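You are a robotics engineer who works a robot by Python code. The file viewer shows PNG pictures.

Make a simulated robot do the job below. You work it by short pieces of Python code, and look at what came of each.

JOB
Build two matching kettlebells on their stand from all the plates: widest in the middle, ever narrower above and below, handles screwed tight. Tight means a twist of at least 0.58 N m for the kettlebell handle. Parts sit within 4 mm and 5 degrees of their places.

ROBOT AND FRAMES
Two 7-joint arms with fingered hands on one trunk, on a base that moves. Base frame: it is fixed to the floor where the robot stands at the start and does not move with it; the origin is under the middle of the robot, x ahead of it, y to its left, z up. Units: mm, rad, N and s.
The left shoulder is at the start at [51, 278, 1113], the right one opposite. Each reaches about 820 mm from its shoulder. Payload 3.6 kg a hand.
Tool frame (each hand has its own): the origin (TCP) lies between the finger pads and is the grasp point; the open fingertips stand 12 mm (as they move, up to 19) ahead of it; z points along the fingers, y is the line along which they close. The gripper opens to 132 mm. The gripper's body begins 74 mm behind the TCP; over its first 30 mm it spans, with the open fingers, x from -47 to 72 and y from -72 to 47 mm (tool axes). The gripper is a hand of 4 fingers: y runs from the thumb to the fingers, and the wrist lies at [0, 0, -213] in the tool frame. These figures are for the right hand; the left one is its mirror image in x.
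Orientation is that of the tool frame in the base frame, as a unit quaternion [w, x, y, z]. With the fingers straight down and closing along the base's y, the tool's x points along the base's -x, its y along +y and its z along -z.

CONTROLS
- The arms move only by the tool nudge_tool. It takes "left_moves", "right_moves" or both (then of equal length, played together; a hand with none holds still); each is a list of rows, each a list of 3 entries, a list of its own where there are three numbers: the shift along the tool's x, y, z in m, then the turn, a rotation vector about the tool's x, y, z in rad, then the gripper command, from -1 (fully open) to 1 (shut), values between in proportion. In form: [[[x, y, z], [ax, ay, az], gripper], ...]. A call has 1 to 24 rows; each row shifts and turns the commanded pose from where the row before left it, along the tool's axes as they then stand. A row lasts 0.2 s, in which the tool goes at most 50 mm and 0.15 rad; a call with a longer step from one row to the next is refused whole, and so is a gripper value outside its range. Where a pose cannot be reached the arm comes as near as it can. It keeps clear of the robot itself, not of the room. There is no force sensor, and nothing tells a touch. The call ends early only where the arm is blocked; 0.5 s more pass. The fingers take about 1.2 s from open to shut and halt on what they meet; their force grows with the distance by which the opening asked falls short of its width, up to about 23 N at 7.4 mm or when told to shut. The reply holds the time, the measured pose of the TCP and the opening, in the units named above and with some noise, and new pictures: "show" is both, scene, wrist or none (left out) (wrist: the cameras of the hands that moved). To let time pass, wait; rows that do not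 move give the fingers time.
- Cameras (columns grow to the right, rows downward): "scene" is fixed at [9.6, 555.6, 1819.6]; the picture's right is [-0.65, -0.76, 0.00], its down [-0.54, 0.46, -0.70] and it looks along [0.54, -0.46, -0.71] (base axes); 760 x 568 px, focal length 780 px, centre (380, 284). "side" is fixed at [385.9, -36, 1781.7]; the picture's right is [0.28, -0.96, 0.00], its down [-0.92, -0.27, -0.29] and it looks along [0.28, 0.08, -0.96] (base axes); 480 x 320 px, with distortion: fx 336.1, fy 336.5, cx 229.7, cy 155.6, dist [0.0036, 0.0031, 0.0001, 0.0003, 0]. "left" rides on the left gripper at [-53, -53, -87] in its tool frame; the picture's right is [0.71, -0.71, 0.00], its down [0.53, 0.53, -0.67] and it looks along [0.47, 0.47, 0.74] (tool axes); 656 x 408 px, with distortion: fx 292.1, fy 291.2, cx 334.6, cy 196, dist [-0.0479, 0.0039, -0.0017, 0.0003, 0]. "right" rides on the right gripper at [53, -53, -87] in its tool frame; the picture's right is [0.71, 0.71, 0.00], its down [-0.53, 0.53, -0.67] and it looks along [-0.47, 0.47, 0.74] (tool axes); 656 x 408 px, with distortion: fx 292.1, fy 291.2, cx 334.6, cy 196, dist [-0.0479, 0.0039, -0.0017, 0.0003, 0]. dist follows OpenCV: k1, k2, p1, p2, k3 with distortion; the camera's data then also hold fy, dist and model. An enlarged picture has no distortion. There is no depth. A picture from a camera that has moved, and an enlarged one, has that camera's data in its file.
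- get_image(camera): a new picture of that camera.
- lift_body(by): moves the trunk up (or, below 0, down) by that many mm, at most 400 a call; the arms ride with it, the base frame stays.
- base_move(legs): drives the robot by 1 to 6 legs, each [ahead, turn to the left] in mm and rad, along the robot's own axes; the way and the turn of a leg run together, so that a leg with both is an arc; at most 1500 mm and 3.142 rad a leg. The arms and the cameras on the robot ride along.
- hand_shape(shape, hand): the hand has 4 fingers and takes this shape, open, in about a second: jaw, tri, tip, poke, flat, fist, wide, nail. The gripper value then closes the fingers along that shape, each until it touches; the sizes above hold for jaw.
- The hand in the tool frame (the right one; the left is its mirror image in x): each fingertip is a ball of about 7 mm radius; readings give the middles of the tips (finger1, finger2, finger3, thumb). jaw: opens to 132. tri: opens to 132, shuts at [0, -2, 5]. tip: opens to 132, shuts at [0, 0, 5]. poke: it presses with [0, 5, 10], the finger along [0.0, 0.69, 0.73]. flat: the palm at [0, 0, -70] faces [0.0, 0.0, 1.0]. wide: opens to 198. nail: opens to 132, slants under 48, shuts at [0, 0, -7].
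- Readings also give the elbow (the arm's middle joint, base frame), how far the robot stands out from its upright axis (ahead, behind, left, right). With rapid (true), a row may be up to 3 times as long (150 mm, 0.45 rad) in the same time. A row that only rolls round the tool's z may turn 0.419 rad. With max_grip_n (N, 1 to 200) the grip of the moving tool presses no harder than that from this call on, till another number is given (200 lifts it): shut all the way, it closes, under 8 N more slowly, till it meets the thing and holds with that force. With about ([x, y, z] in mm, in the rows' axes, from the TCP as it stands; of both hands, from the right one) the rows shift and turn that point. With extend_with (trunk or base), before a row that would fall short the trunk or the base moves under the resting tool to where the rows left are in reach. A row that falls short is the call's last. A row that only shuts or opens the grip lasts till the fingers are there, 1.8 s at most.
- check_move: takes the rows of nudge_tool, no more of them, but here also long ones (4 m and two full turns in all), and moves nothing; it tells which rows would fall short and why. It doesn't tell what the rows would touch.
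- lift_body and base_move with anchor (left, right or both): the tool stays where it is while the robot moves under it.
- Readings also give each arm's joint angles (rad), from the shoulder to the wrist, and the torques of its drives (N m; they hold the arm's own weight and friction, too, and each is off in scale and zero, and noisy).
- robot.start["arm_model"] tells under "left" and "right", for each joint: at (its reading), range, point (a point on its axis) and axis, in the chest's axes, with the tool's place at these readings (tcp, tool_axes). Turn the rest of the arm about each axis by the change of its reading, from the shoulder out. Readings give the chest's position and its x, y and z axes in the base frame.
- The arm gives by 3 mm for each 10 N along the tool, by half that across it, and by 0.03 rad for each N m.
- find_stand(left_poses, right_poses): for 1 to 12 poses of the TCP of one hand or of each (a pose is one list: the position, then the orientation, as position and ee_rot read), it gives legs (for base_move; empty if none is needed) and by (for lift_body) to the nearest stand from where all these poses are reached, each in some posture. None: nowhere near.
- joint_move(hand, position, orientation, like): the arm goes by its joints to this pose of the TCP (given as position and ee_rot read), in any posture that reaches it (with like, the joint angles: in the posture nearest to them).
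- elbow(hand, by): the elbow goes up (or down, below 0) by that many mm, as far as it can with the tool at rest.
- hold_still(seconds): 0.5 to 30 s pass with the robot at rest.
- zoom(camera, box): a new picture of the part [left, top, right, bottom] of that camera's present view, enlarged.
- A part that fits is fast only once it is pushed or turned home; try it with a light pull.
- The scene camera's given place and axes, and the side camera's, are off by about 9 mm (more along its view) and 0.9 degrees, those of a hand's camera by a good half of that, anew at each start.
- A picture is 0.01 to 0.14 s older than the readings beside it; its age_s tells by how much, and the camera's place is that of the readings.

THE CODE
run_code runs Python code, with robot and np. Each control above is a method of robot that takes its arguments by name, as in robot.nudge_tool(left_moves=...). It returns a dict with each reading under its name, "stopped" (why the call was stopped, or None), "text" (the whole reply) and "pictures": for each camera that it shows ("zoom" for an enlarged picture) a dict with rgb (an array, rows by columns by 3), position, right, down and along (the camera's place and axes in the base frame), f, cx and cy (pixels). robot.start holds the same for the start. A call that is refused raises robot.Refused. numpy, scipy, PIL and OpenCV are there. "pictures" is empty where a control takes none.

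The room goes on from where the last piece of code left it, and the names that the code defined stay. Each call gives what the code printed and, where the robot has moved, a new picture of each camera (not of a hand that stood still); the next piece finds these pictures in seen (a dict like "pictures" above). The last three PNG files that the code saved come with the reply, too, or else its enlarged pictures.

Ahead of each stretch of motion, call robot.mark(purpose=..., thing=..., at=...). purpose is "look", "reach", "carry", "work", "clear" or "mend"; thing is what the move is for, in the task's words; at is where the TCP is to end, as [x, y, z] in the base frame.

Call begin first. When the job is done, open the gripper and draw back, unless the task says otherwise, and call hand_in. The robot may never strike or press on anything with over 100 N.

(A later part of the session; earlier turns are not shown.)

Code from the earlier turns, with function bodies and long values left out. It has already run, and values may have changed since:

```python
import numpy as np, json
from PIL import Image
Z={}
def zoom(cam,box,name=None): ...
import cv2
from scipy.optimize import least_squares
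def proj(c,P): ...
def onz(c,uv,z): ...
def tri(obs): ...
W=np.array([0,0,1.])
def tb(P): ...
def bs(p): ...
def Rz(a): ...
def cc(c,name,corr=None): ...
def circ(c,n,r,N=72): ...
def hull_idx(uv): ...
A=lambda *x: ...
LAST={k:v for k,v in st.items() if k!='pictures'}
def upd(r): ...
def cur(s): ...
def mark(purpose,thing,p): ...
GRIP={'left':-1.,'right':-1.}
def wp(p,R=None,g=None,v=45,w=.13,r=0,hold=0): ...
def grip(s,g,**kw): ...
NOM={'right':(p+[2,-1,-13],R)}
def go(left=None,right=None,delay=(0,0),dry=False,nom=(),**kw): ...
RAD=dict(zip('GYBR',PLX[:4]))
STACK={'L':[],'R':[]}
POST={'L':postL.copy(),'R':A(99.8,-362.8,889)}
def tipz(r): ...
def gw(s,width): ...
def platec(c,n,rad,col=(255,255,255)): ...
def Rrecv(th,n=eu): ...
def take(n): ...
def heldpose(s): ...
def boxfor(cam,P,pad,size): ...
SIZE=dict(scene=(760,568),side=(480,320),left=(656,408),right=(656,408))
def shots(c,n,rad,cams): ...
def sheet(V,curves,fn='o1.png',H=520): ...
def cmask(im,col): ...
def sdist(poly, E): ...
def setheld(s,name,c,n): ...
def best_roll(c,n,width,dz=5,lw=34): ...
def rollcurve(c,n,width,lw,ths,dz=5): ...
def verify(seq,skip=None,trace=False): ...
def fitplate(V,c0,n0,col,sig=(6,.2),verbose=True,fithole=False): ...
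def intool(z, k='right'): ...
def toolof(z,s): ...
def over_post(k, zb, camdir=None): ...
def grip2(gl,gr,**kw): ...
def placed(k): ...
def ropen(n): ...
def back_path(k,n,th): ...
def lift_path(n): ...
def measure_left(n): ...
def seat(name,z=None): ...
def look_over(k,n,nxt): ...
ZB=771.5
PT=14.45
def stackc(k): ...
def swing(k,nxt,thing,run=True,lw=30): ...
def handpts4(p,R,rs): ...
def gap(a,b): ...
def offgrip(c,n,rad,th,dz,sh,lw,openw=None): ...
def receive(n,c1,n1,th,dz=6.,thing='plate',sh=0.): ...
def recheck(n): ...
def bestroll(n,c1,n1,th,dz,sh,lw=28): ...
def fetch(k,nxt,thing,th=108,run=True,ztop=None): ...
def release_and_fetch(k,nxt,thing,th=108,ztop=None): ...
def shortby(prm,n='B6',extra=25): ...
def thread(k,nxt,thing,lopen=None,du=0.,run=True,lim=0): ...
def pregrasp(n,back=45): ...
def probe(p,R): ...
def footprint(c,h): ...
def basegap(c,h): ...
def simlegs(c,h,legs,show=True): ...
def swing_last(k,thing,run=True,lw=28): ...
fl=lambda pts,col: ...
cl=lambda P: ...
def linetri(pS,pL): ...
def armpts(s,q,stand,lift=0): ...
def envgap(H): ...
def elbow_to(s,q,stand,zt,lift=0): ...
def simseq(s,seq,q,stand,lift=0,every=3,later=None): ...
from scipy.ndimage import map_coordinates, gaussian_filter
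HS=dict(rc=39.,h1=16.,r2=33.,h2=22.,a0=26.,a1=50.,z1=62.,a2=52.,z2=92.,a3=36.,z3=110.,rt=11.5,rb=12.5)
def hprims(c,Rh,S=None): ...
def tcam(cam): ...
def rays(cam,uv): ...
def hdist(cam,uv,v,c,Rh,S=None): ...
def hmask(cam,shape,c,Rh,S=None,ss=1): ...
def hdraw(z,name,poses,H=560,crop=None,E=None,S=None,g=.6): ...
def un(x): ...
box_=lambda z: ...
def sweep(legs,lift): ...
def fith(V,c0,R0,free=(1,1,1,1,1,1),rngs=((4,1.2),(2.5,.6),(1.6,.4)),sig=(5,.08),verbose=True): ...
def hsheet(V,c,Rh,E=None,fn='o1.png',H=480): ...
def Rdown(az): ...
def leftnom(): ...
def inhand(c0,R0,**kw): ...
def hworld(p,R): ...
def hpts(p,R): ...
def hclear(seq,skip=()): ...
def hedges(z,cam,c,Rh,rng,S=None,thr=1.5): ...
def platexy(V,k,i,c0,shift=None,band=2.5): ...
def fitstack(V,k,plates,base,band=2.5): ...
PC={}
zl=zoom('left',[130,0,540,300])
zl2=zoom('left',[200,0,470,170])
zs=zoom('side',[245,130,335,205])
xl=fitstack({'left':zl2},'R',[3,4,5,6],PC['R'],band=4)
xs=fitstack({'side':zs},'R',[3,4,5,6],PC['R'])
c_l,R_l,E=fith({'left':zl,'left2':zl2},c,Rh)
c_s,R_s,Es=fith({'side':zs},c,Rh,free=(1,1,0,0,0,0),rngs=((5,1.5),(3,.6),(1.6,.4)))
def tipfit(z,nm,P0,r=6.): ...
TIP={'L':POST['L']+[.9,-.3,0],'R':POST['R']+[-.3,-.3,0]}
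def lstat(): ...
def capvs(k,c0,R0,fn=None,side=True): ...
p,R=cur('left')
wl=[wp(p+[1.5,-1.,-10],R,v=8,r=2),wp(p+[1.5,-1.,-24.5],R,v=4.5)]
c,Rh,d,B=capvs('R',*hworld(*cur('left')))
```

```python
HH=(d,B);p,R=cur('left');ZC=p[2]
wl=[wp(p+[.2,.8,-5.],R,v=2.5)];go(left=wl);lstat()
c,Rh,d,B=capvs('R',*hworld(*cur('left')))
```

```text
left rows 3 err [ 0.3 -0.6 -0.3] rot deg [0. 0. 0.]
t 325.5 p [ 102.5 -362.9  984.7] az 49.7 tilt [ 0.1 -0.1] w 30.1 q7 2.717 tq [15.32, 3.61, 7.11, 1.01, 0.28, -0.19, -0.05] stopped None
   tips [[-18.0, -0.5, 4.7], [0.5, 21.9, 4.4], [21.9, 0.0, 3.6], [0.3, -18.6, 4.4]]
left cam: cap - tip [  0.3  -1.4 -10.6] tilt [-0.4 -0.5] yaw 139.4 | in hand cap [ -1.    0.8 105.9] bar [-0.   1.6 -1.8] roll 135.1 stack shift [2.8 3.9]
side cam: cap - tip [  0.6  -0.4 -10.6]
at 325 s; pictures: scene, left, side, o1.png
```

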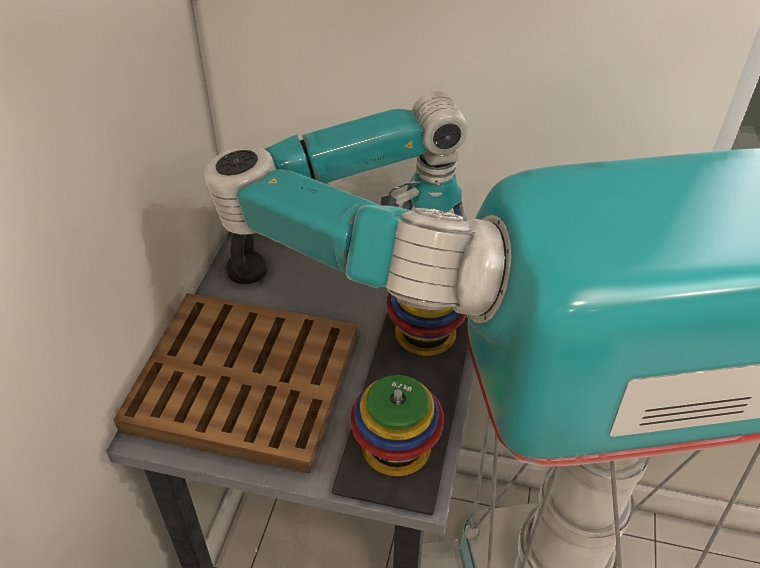

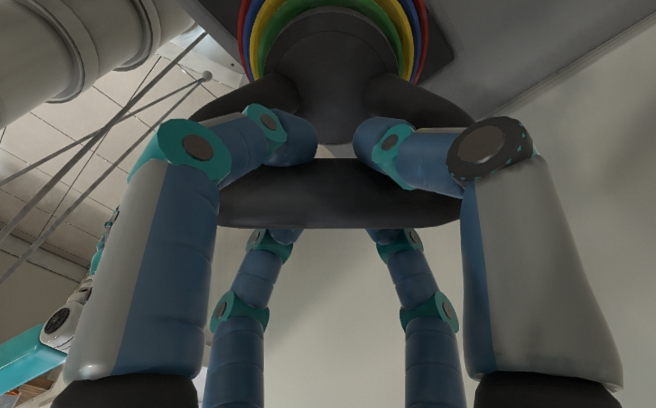

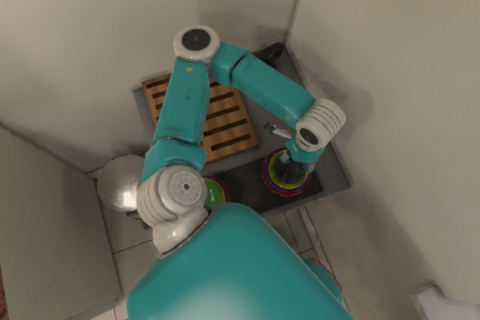

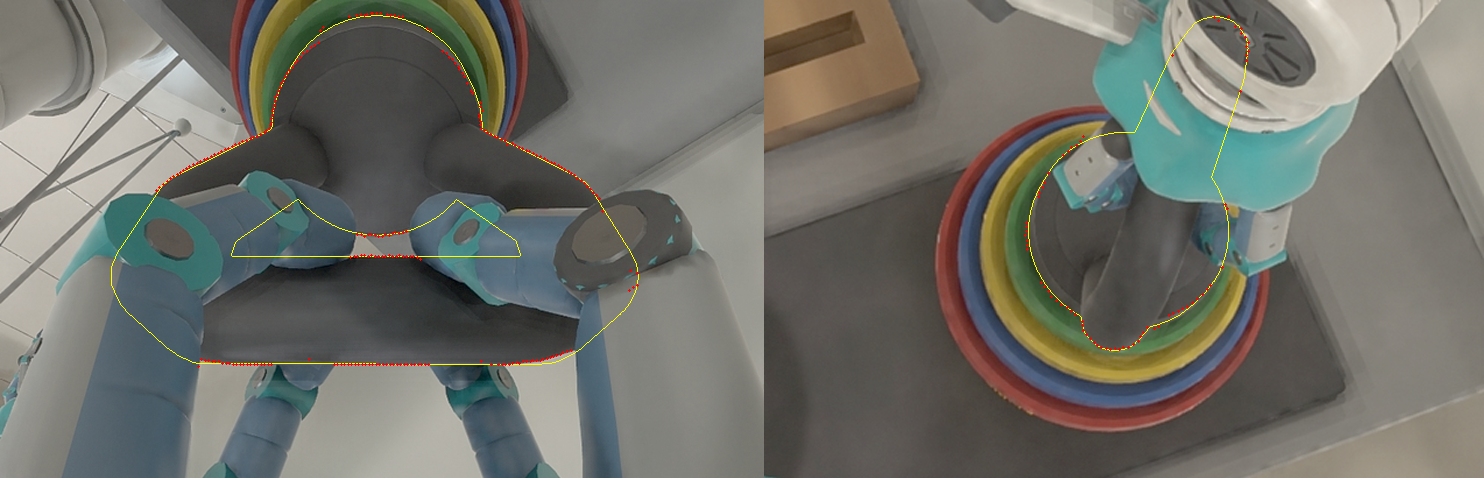

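```python
HH=(d,B);OFF=A(0,1.4,0)
def twist(deg,feed,step=.145,off=None,g=None,ramp=True):
    off=OFF if off is None else off;a=np.radians(deg);n=int(np.ceil(abs(a)/step))+(1 if ramp and abs(a)>3*step else 0)
    w=np.ones(n)
    if ramp and n>3: w[0]=w[-1]=.5
    w/=w.sum();rows=[]
    for f in w:
        Q=Rz(a*f);s=off-Q@off+[0,0,feed*f];rows.append([(s/1000).tolist(),[0,0,float(a*f)],GRIP['left'] if g is None else g])
    for i in range(0,n,24): r=upd(robot.nudge_tool(left_moves=rows[i:i+24]))
    if r['stopped']: print(r['text'])
    return r
mark('work','kettlebell handle',[*TIP['R'][:2],981])
twist(100,3.5);lstat()
c,Rh,d,B=capvs('R',*hworld(*cur('left')))
```

```text
t 328.8 p [  99.6 -365.4  983.1] az -50.0 tilt [0. 0.] w 30.1 q7 0.988 tq [13.02, 4.53, 5.54, 1.04, 0.36, 0.31, -0.13] stopped None
   tips [[-17.7, -0.3, 2.7], [0.5, 21.9, 4.4], [21.0, 0.1, 4.0], [0.3, -18.6, 4.4]]
left cam: cap - tip [  0.2  -1.3 -10.9] tilt [-0.9  0.4] yaw 40.3 | in hand cap [ -0.7   1.  105.3] bar [ 0.8  1.5 -2.3] roll 134.7 stack shift [1.7 0.3]
side cam: cap - tip [  1.6  -0.8 -10.9]
at 329 s; pictures: scene, left, side, o1.png
```

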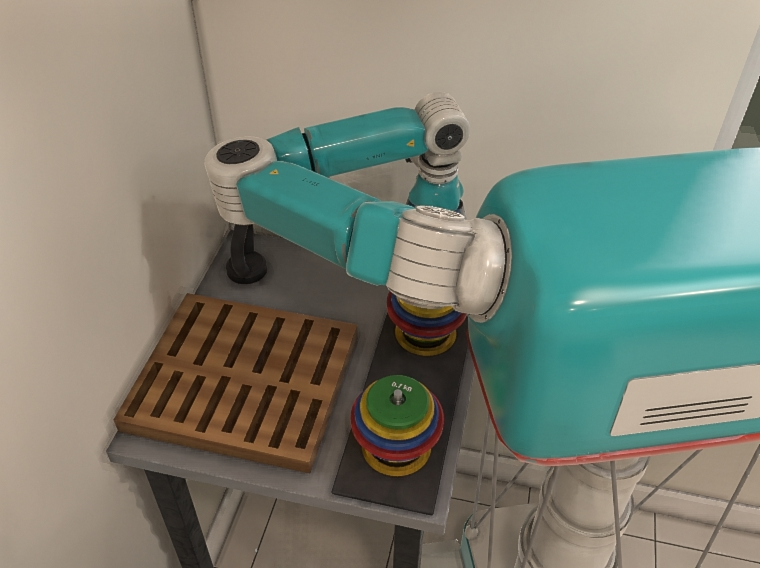

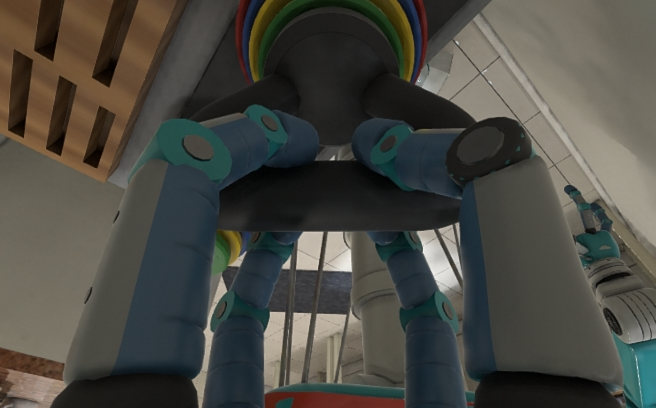

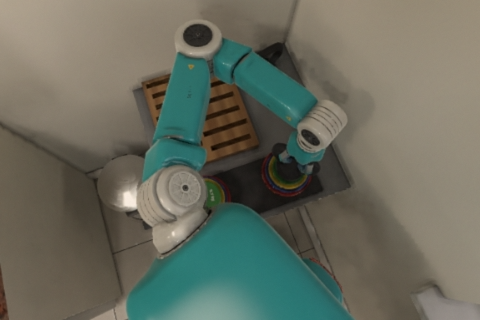

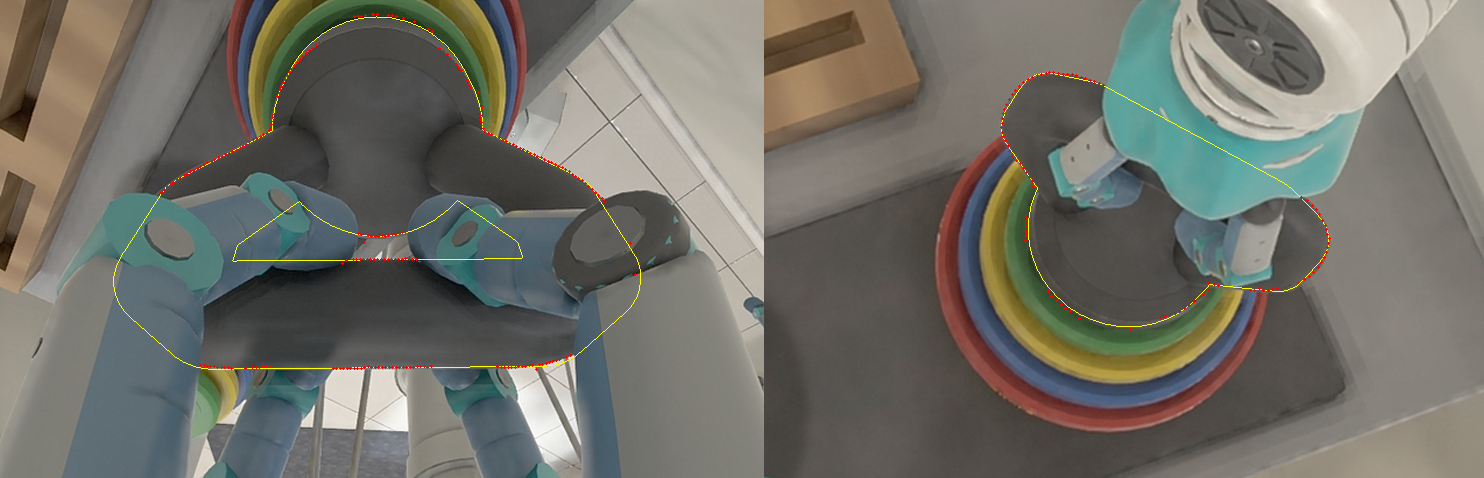

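```python
print(LAST["left joints allow a turn about the tool's z of"] if "left joints allow a turn about the tool's z of" in LAST else [k for k in LAST if 'allow' in k])
p,R=cur('left');rows=[[[0,0,0],[0,0,float(np.radians(220)/4)],1]]*4;print(robot.check_move(left_moves=rows)['text'].split('fingertips')[0][:300])
try: twist(220,1.5,step=.3)
except robot.Refused as e:
    print('refused',e);twist(220,1.5)
lstat();c,Rh,d,B=capvs('R',*hworld(*cur('left')))
```

```text
[4.014, -2.094]
every row is in reach
left 
t 332.1 p [ 102.7 -360.8  980.2] az 90.2 tilt [0.1 0.2] w 29.6 q7 -2.841 tq [14.84, 3.33, 6.95, 0.47, -0.15, -0.52, -0.12] stopped None
   tips [[-16.9, 0.3, 3.0], [0.2, 20.6, 3.5], [20.2, -0.4, 3.2], [-0.3, -17.0, 4.0]]
left cam: cap - tip [  0.2  -1.3 -10.3] tilt [-0.2 -0.6] yaw -179.3 | in hand cap [ -0.9   1.1 103.1] bar [-0.4  2.  -4.6] roll 134.5 stack shift [1.4 3.3]
side cam: cap - tip [  0.1   0.8 -10.3]
at 332 s; pictures: scene, left, side, o1.png
```

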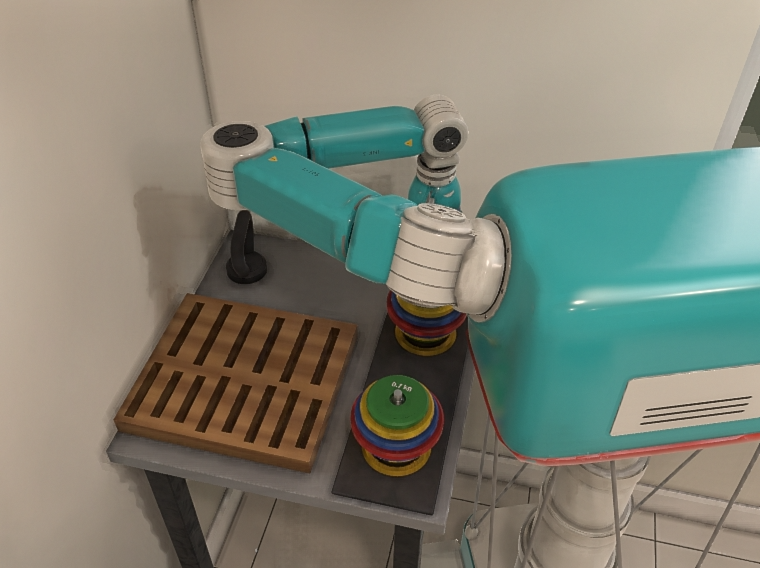

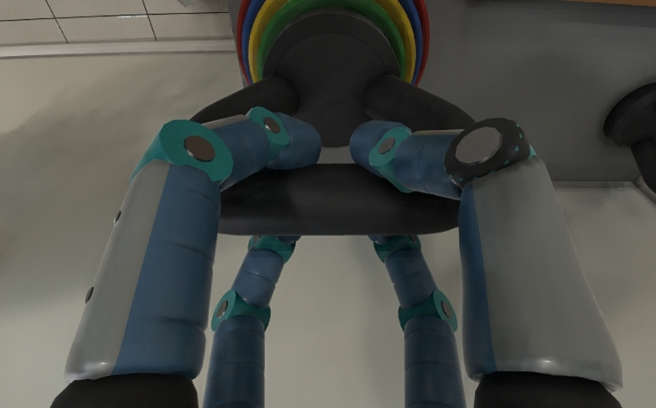

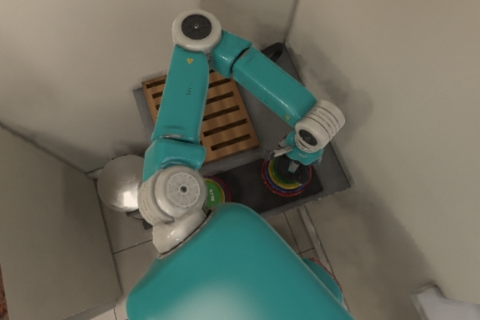

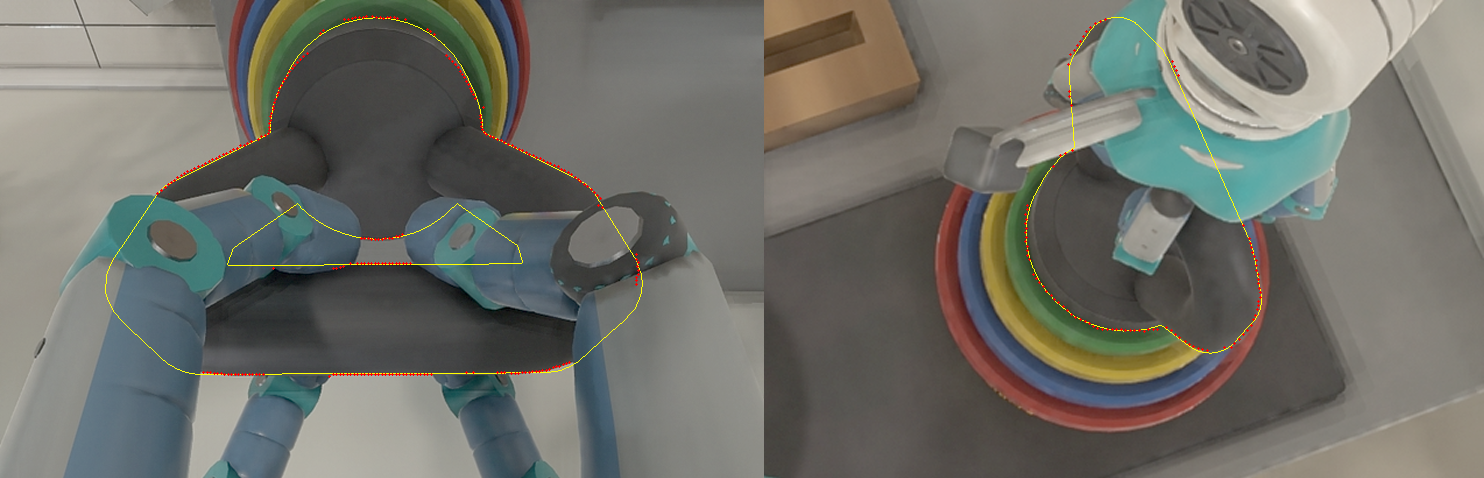

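```python
def regrip(back=270,shift=(0,0),dz=0.,lift=35,w=58):
    g=gw('left',w);a=-np.radians(back);n=int(np.ceil(abs(a)/.41));Z0=[0,0,0]
    rows=[[Z0,Z0,g],[[shift[0]/2000,shift[1]/2000,-.014],Z0,g],[[shift[0]/2000,shift[1]/2000,-(lift-14)/1000],Z0,g]]+[[Z0,[0,0,float(a/n)],g]]*n
    dn=lift+dz;rows+=[[[0,0,dn*f/1000],Z0,g] for f in(.15,.5,.35)]
    r=upd(robot.nudge_tool(left_moves=rows));GRIP['left']=g
    if r['stopped']: print(r['text'])
def fitstack3(z,k,rb=0.):
    out=[];items=[]
    x0=fitstack({'left':z},k,[3,4,5,6],PC[k],band=4);cam=cc(z,'left');t=np.linspace(0,2*np.pi,96,endpoint=False)
    for i in (3,4,5,6):
        D,_=platexy({'left':z},k,i,PC[k][i]+x0[:2],band=1.5)
        if D: items.append((i,D[0][1],D[0][2]))
    def poly(i,x):
        rad=RAD[STACK[k][i][0]];zc=ZB+PT*(i+.5)+x[2];xy=PC[k][i]+x[:2]
        uv=proj(cam,bs(np.vstack([np.c_[xy[0]+r*np.cos(t),xy[1]+r*np.sin(t),0*t+zc+dz] for r,dz in((rad,4.8),(rad,-4.8),(rad-2.4,7.2),(rad-2.4,-7.2))])));return uv[hull_idx(uv)]
    return least_squares(lambda x:np.concatenate([(sdist(poly(i,x),E)+.5)/s-rb for i,E,s in items]+[x/10]),np.r_[x0[:2],0],loss='cauchy',f_scale=.4).x
LOG=[]
def height(k,tag,yaw=None,fn='o1.png',side=True):
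    p,R=cur('left');az=np.degrees(np.arctan2(*(R@A(-1,-1,0))[1::-1]));zl=zoom('left',[110,0,560,300]);zl2=zoom('left',[200,0,470,170]);pt,Rt=toolof(zl,'left');x=fitstack3(zl2,k)
    c0=np.r_[TIP[k][:2]+x[:2],ZCAP[0]+pt[2]-p[2]];c_l,R_l,E=fith({'left':zl,'left2':zl2},c0,Rz(np.radians(yaw)),verbose=False,sig=(5,.03));d=Rt.T@(c_l-pt);B=Rt.T@R_l;bar=d+B@[0,0,HS['z3']]
    zs=zoom('side',boxfor('side',circ(bs([*TIP[k][:2],900]),W,90),6,SIZE['side']));c_s,R_s,Es=fith({'side':zs},np.r_[TIP[k][:2],ZCAP[0]],Rz(np.arctan2(R_l[1,0],R_l[0,0])),free=(0,0,1,0,0,1),verbose=False)
    rec=dict(tag=tag,read=round(p[2]-d[2],1),campose=round(c_l[2],1),rel=round(c_l[2]-x[2],1),side=round(c_s[2],1),yaw=round(np.degrees(np.arctan2(R_l[1,0],R_l[0,0])),1),az=round(az));LOG.append(rec);print({k_:(float(v) if k_!='tag' else v) for k_,v in rec.items()})
    print('   bar in hand',bar.round(1),'roll %.1f'%(np.degrees(np.arctan2(B[1,0],B[0,0]))%90),'cap-tip',(c_l-TIP[k]-x).round(1),'tilt',np.degrees(R_l[:2,2]).round(1))
    Image.fromarray(np.hstack([hdraw(zl,'left',[(c_l,R_l)],480,E=E.get('left')),hdraw(zs,'side',[(c_s,R_s)],480,E=Es.get('side'))])).save(fn);return bar,rec
ZCAP=[878.];bar,rec=height('R','320 held',yaw=180)
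mark('work','kettlebell handle',[*TIP['R'][:2],986])
regrip(270,shift=(0,1.4),dz=-4.5);lstat();bar,rec=height('R','320 open',yaw=180)
```

```text
{'tag': '320 held', 'read': 877.1, 'campose': 878.6, 'rel': 878.5, 'side': 875.7, 'yaw': -179.0, 'az': 90.0}
   bar in hand [-0.9  2.6 -4.5] roll 44.1 cap-tip [  0.3  -1.2 -10.5] tilt [-0.7 -0.6]
t 336.9 p [ 100.9 -363.6  984. ] az -0.0 tilt [ 0.  -0.2] w 58.5 q7 1.868 tq [11.34, 4.32, 4.84, 0.49, -0.02, -0.06, -0.04] stopped None
   tips [[-36.1, -0.3, 4.7], [0.6, 34.5, 4.6], [35.0, 0.0, 5.0], [-0.4, -36.6, 4.7]]
{'tag': '320 open', 'read': 875.7, 'campose': 875.9, 'rel': 877.5, 'side': 876.1, 'yaw': -179.6, 'az': 0.0}
   bar in hand [ 0.2 -0.2  0.6] roll 44.4 cap-tip [ -0.8  -1.1 -11.5] tilt [0.2 0.1]
at 337 s; pictures: scene, left, side, o1.png
```

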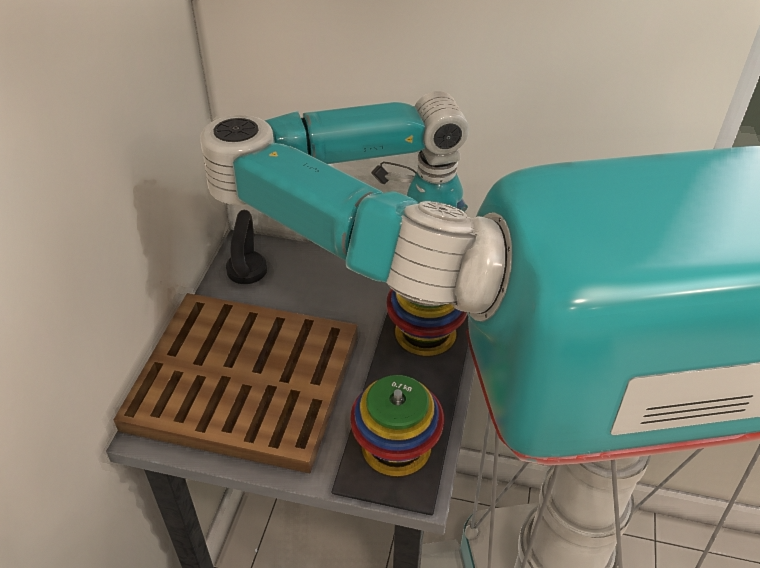

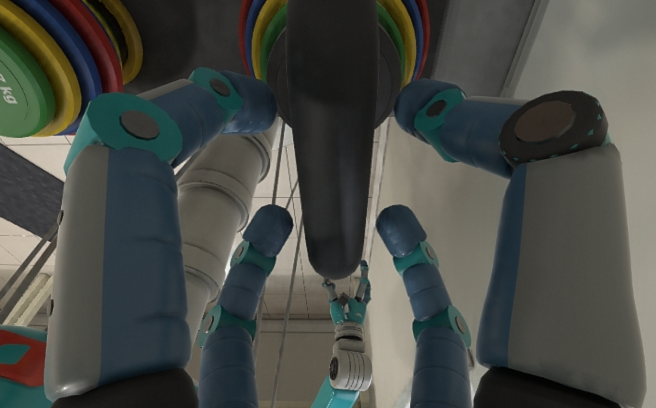

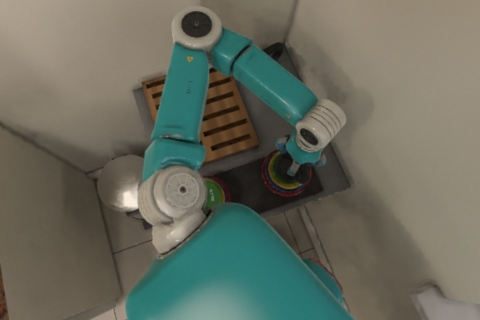

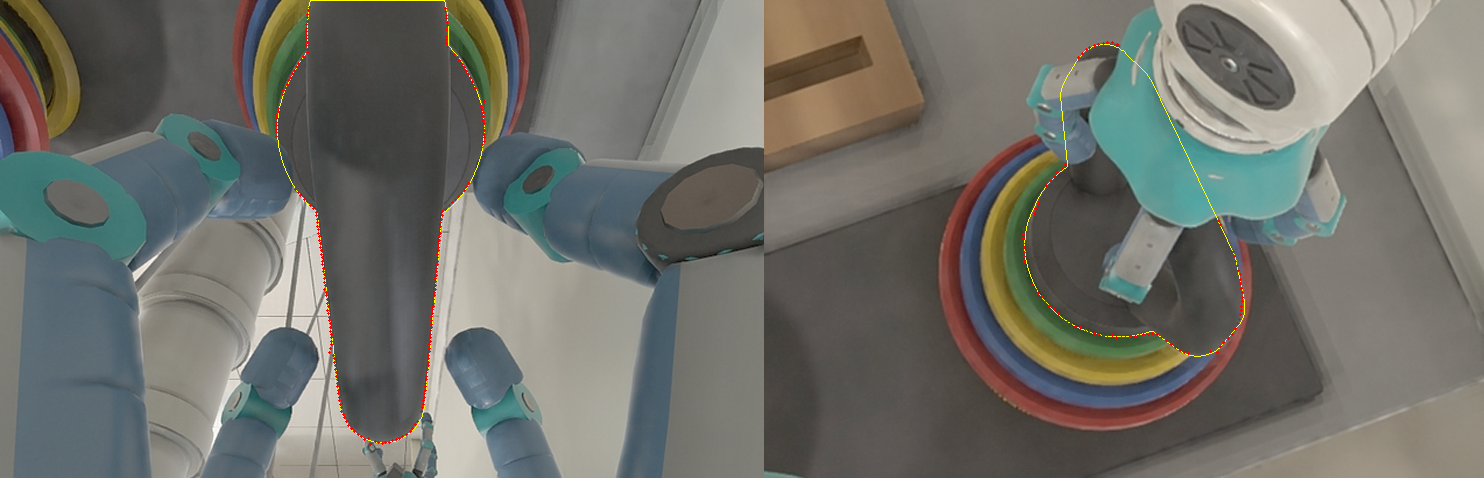

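```python
OFF=A(0,0,0);TURN=[320]
grip('left',1);twist(150,.7,step=.3);TURN[0]+=150;lstat();bar,rec=height('R','%d held'%TURN[0],yaw=180-150)
```

```text
t 340.8 p [ 100.  -362.4  977.7] az -150.3 tilt [-0.3  0.1] w 28.7 q7 -0.752 tq [17.15, 5.03, 8.82, -0.25, -0.25, 0.37, -0.19] stopped None
   tips [[-17.0, 0.3, 2.9], [-0.5, 16.5, 2.2], [15.7, 0.2, 3.1], [0.4, -16.1, 2.8]]
{'tag': '470 held', 'read': 876.5, 'campose': 876.3, 'rel': 877.0, 'side': 878.1, 'yaw': 32.2, 'az': -150.0}
   bar in hand [-0.3 -0.5 -6.5] roll 42.4 cap-tip [  1.2  -0.9 -12. ] tilt [-0.  -0.3]
at 341 s; pictures: scene, left, side, o1.png
```

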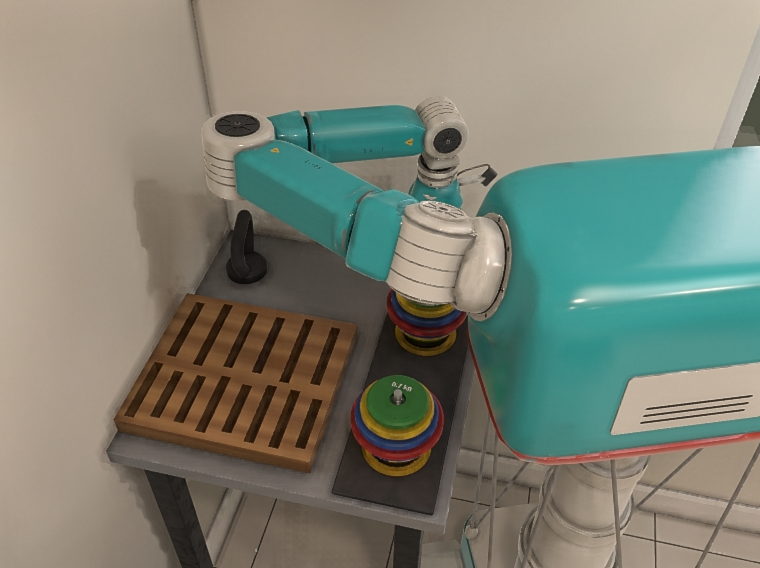

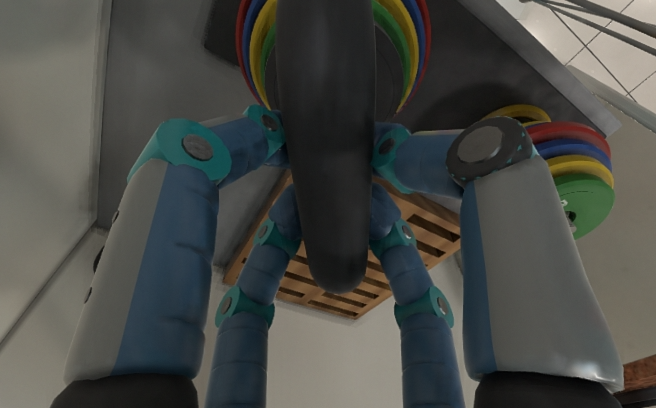

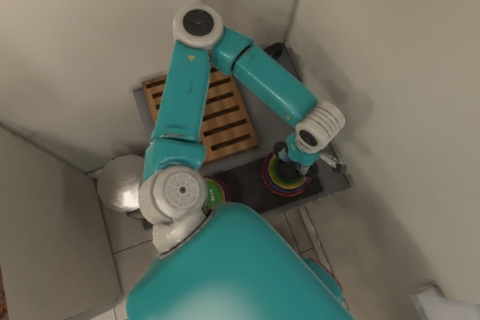

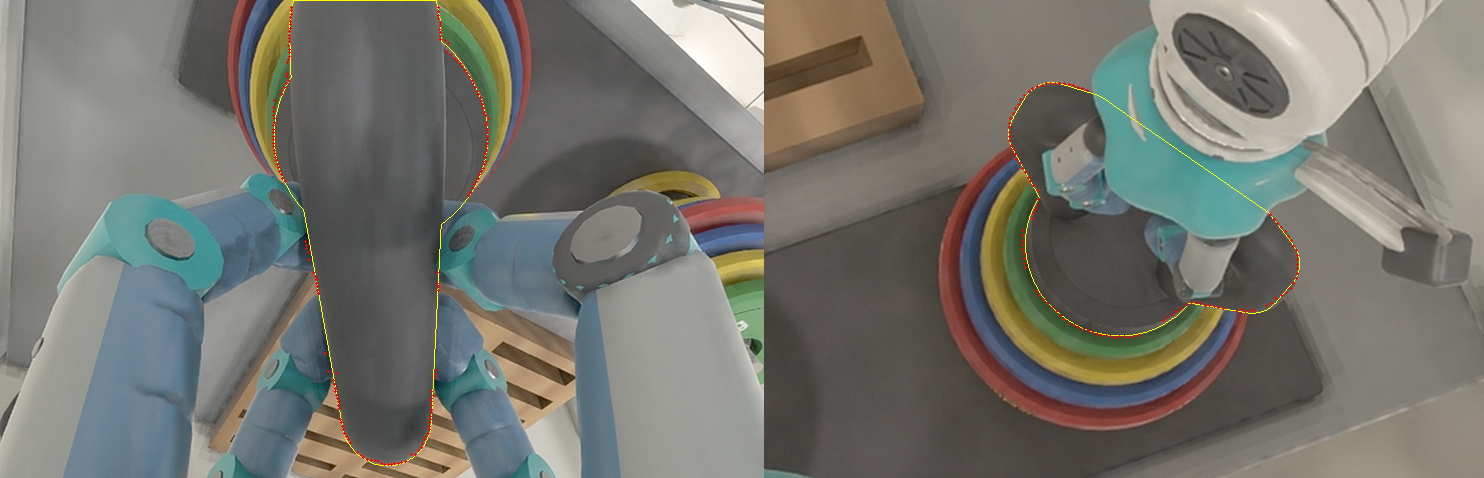

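```python
twist(120,2.,step=.3);TURN[0]+=120;lstat();bar,rec=height('R','%d held'%TURN[0],yaw=180-270+2)
```

```text
t 342.7 p [ 100.7 -363.2  973.6] az 89.9 tilt [0. 0.] w 27.8 q7 -2.841 tq [18.83, 4.46, 9.99, -0.22, -0.33, -0.11, -0.17] stopped None
   tips [[-15.5, -0.1, 3.3], [0.0, 15.3, 1.8], [13.9, 0.7, 1.6], [0.0, -15.5, 1.9]]
{'tag': '590 held', 'read': 874.3, 'campose': 875.7, 'rel': 876.8, 'side': 876.4, 'yaw': -87.0, 'az': 90.0}
   bar in hand [-1.2 -0.6 -8.4] roll 41.8 cap-tip [  0.2  -2.3 -12.2] tilt [-0.1  0.2]
at 343 s; pictures: scene, left, side, o1.png
```

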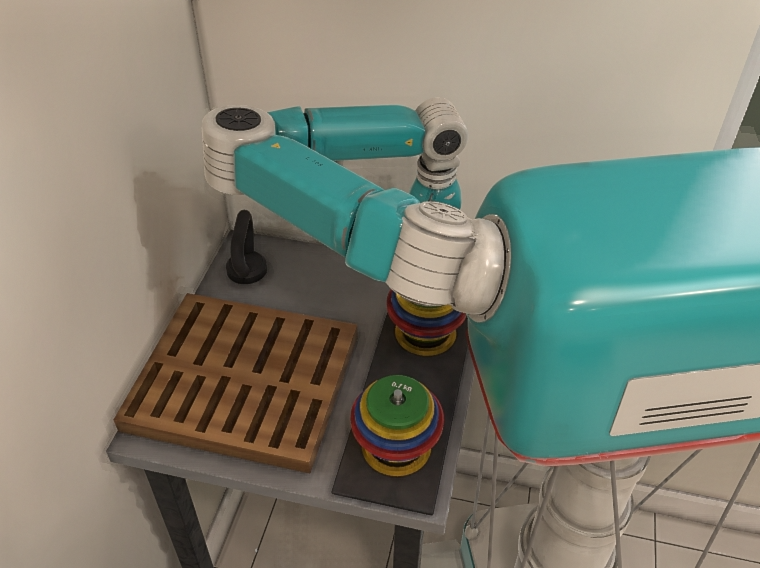

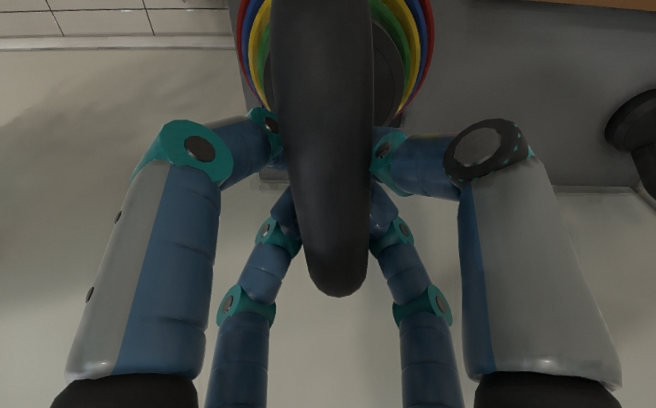

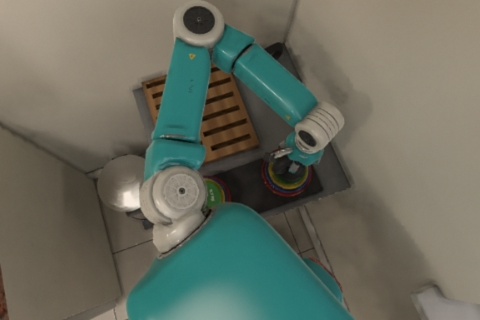

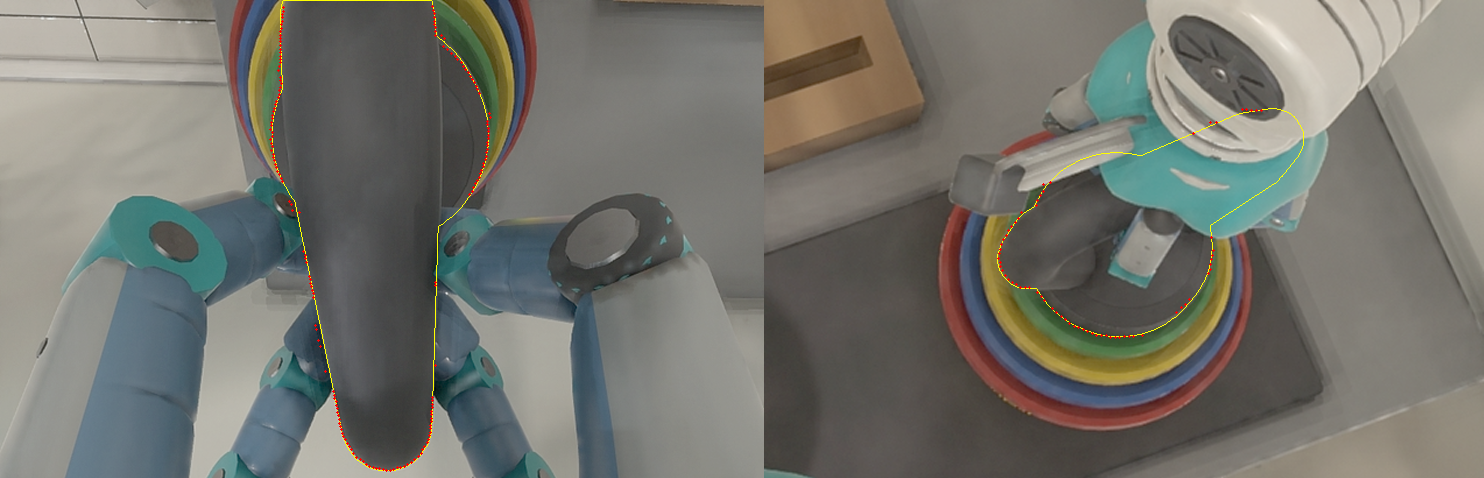

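```python
regrip(270,dz=-4.);lstat();bar,rec=height('R','%d open'%TURN[0],yaw=-87)
```

```text
t 347.4 p [  99.8 -363.6  985.8] az -0.1 tilt [-0.1 -0.1] w 58.5 q7 1.876 tq [12.08, 3.35, 4.79, -0.03, 0.08, 0.03, -0.1] stopped None
   tips [[-36.0, 1.1, 5.7], [0.3, 35.7, 4.1], [36.7, -0.1, 5.0], [0.1, -35.9, 5.0]]
{'tag': '590 open', 'read': 876.0, 'campose': 875.1, 'rel': 876.4, 'side': 876.9, 'yaw': -86.7, 'az': 0.0}
   bar in hand [-1.4  0.8  2.1] roll 41.7 cap-tip [ -0.8  -1.2 -12.6] tilt [-0.1  0.9]
at 347 s; pictures: scene, left, side, o1.png
```

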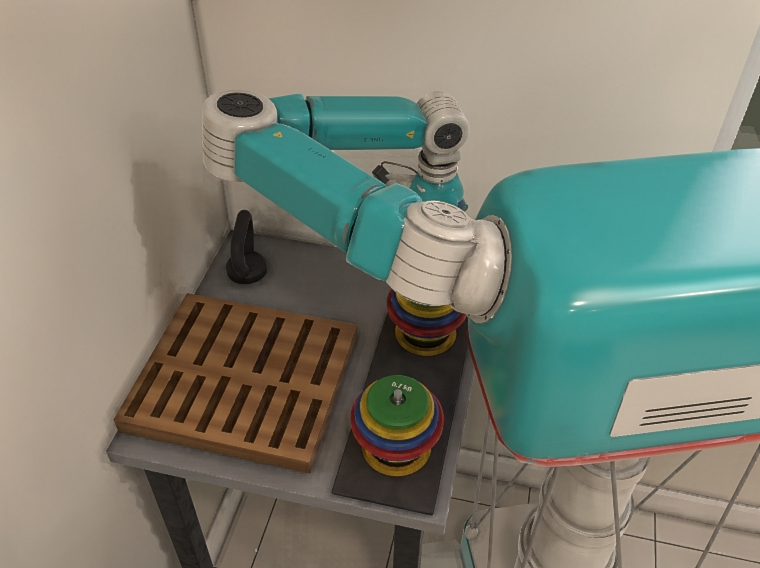

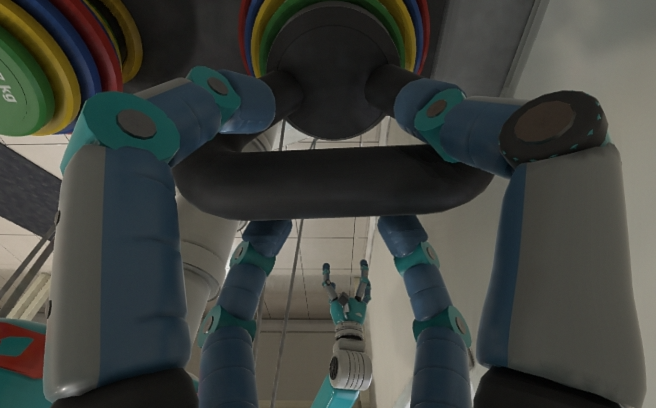

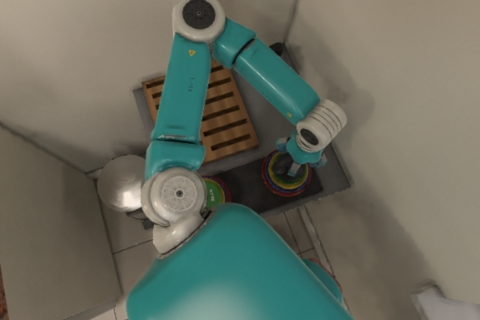

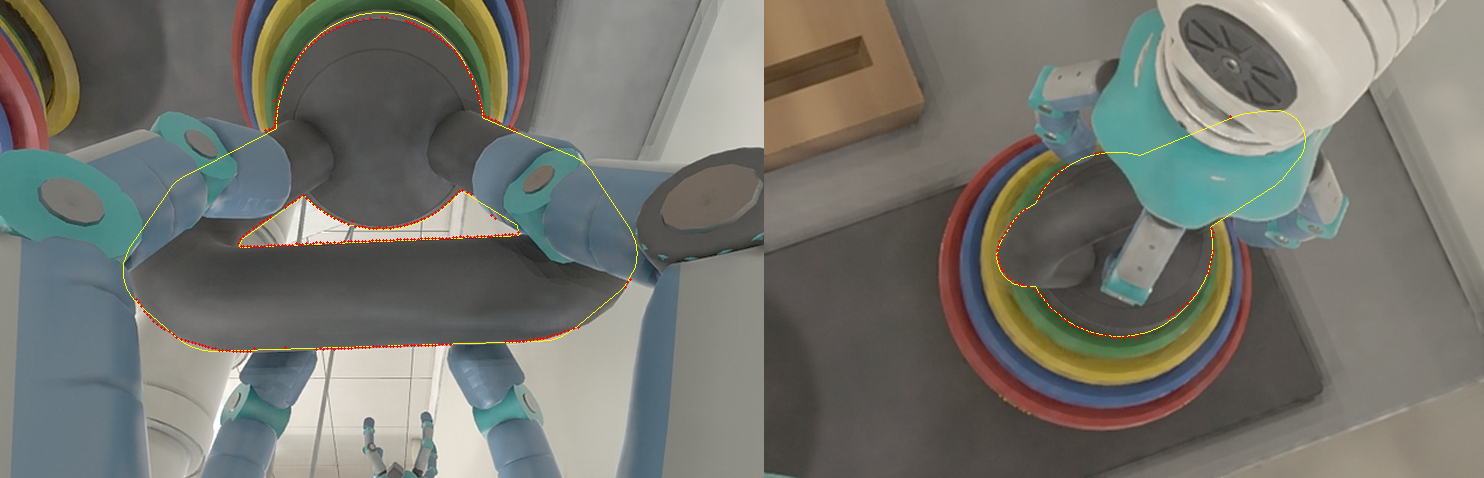

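```python
def tq7(): return LAST['left_joint torques'][6]
def stroke(parts,pitch=2.,lim=.22):
    for a in parts:
        twist(a,pitch*a/360,step=.3,ramp=a>100);TURN[0]+=a;print(TURN[0],'tq7',tq7(),'q7',LAST['left_joint angles'][6],'z',cur('left')[0][2].round(1),'w',LAST['left_grip_width'],'tq1',LAST['left_joint torques'][0])
        if abs(tq7()+.12)>lim: return True
    return False
grip('left',gw('left',35));lstat()
hit=stroke([135,70,65]);lstat();p,R=cur('left');az=np.degrees(np.arctan2(*(R@A(-1,-1,0))[1::-1]));bar,rec=height('R','%d held'%TURN[0],yaw=az+93)
```

```text
t 349.1 p [ 100.1 -363.2  985.3] az 0.0 tilt [-0.1 -0. ] w 39.4 q7 1.876 tq [13.96, 4.22, 6.41, -0.62, -0.24, 0.14, -0.17] stopped None
   tips [[-22.4, -0.3, 2.9], [-0.6, 22.5, 3.3], [20.6, 0.2, 3.0], [0.6, -23.4, 4.1]]
725 tq7 -0.2 q7 -0.48 z 984.6 w 39.3 tq1 14.08
795 tq7 -0.22 q7 -1.702 z 984.1 w 39.3 tq1 13.09
860 tq7 -0.2 q7 -2.833 z 982.9 w 39.1 tq1 13.65
t 353.8 p [ 100.4 -364.6  982.9] az 89.9 tilt [-0.  -0.4] w 39.1 q7 -2.833 tq [13.65, 2.86, 5.94, 0.47, 0.4, -0.4, -0.2] stopped None
   tips [[-22.4, -0.3, 2.9], [-0.6, 22.5, 3.3], [20.6, 0.2, 3.0], [0.6, -23.4, 4.1]]
{'tag': '860 held', 'read': 874.2, 'campose': 874.1, 'rel': 875.5, 'side': 874.2, 'yaw': -177.8, 'az': 90.0}
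   bar in hand [ 0.7 -1.2  1.1] roll 42.7 cap-tip [  0.4  -1.4 -13.5] tilt [ 0.3 -0.9]
at 354 s; pictures: scene, left, side, o1.png
```

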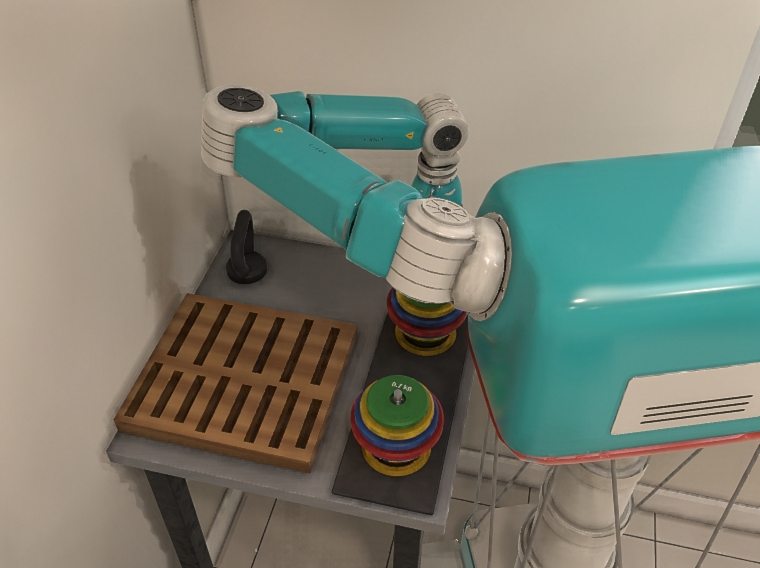

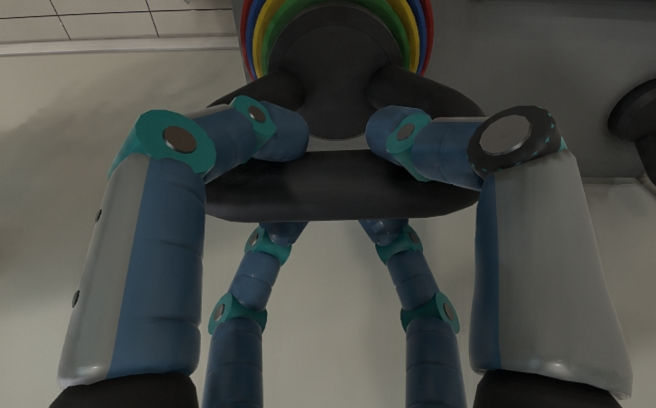

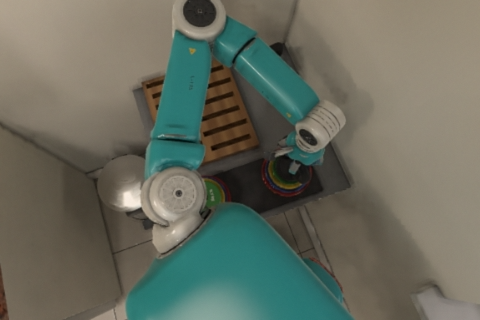

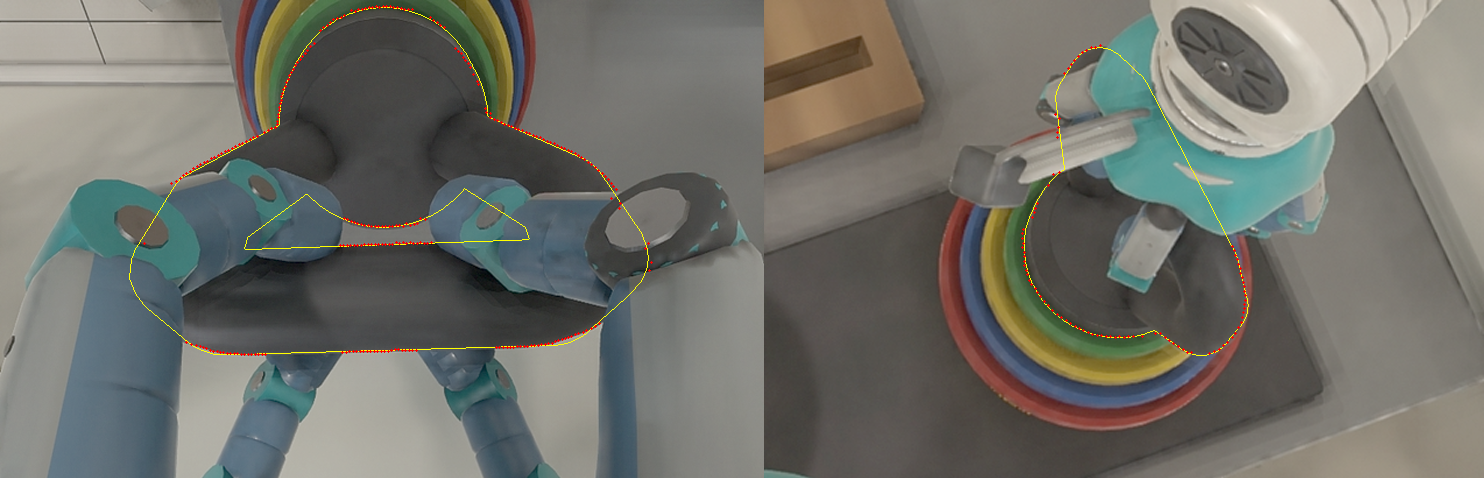

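```python
import inspect
p,R=cur('left')
mark('work','kettlebell handle (screw tight)',p)
regrip(270)
print(cur('left')[0].round(1),LAST['left_joint angles'],tq7())
bar,rec=height('R','860 open',yaw=182)
```

```text
[ 100.2 -362.5  984.4] [1.52, 1.127, -1.513, 2.304, -1.571, 1.307, 1.874] -0.12
{'tag': '860 open', 'read': 873.9, 'campose': 873.9, 'rel': 875.2, 'side': 874.5, 'yaw': -177.2, 'az': 0.0}
   bar in hand [-0.  -1.2  2.8] roll 42.0 cap-tip [ -0.8  -1.2 -13.8] tilt [ 0.3 -0. ]
at 359 s; pictures: scene, left, side, o1.png
```

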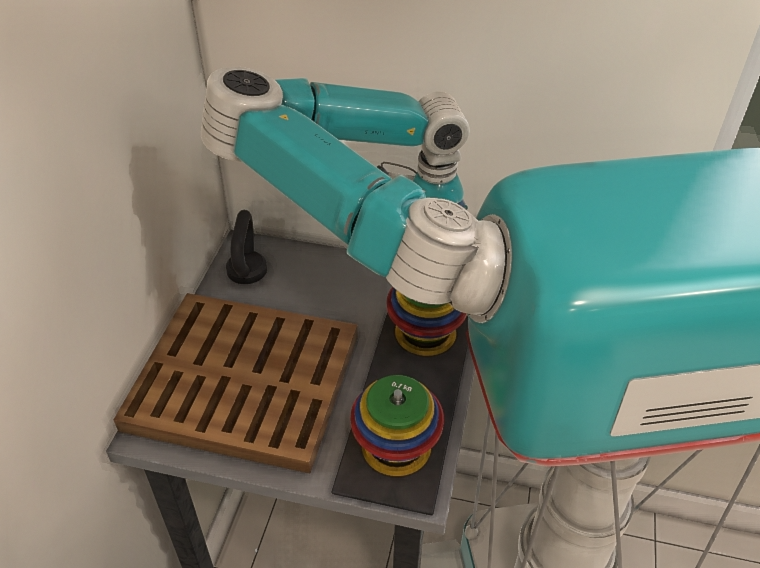

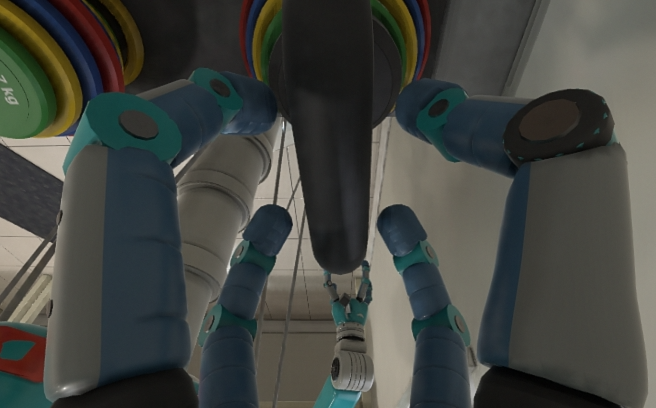

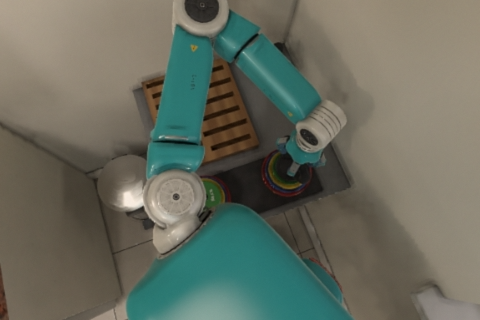

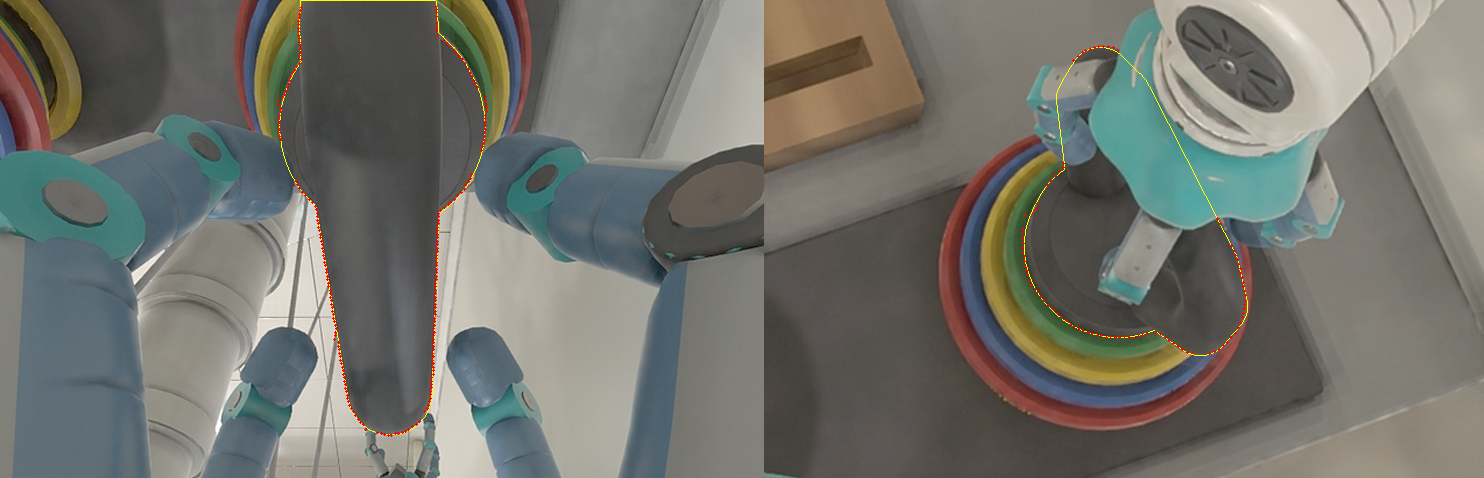

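```python
grip('left',gw('left',35))
print(tq7(),LAST['left_grip_width'],cur('left')[0].round(1))
t=stroke([70,65,65,70])
print(t)
bar,rec=height('R','%d held'%TURN[0],yaw=182-(TURN[0]-860))
```

```text
-0.11 36.1 [ 100.7 -363.3  982.5]
930 tq7 -0.1 q7 0.658 z 982.0 w 37.1 tq1 12.9
995 tq7 -0.18 q7 -0.478 z 983.5 w 37.7 tq1 12.3
1060 tq7 -0.11 q7 -1.611 z 982.7 w 36.6 tq1 12.8
1130 tq7 -0.68 q7 -2.819 z 980.5 w 36.8 tq1 13.5
True
{'tag': '1130 held', 'read': 872.7, 'campose': 873.9, 'rel': 874.5, 'side': 875.2, 'yaw': -80.5, 'az': 91.0}
   bar in hand [-2.1 -2.   0.2] roll 36.3 cap-tip [  0.3  -3.  -14.5] tilt [-0.3  1.8]
at 367 s; pictures: scene, left, side, o1.png
```

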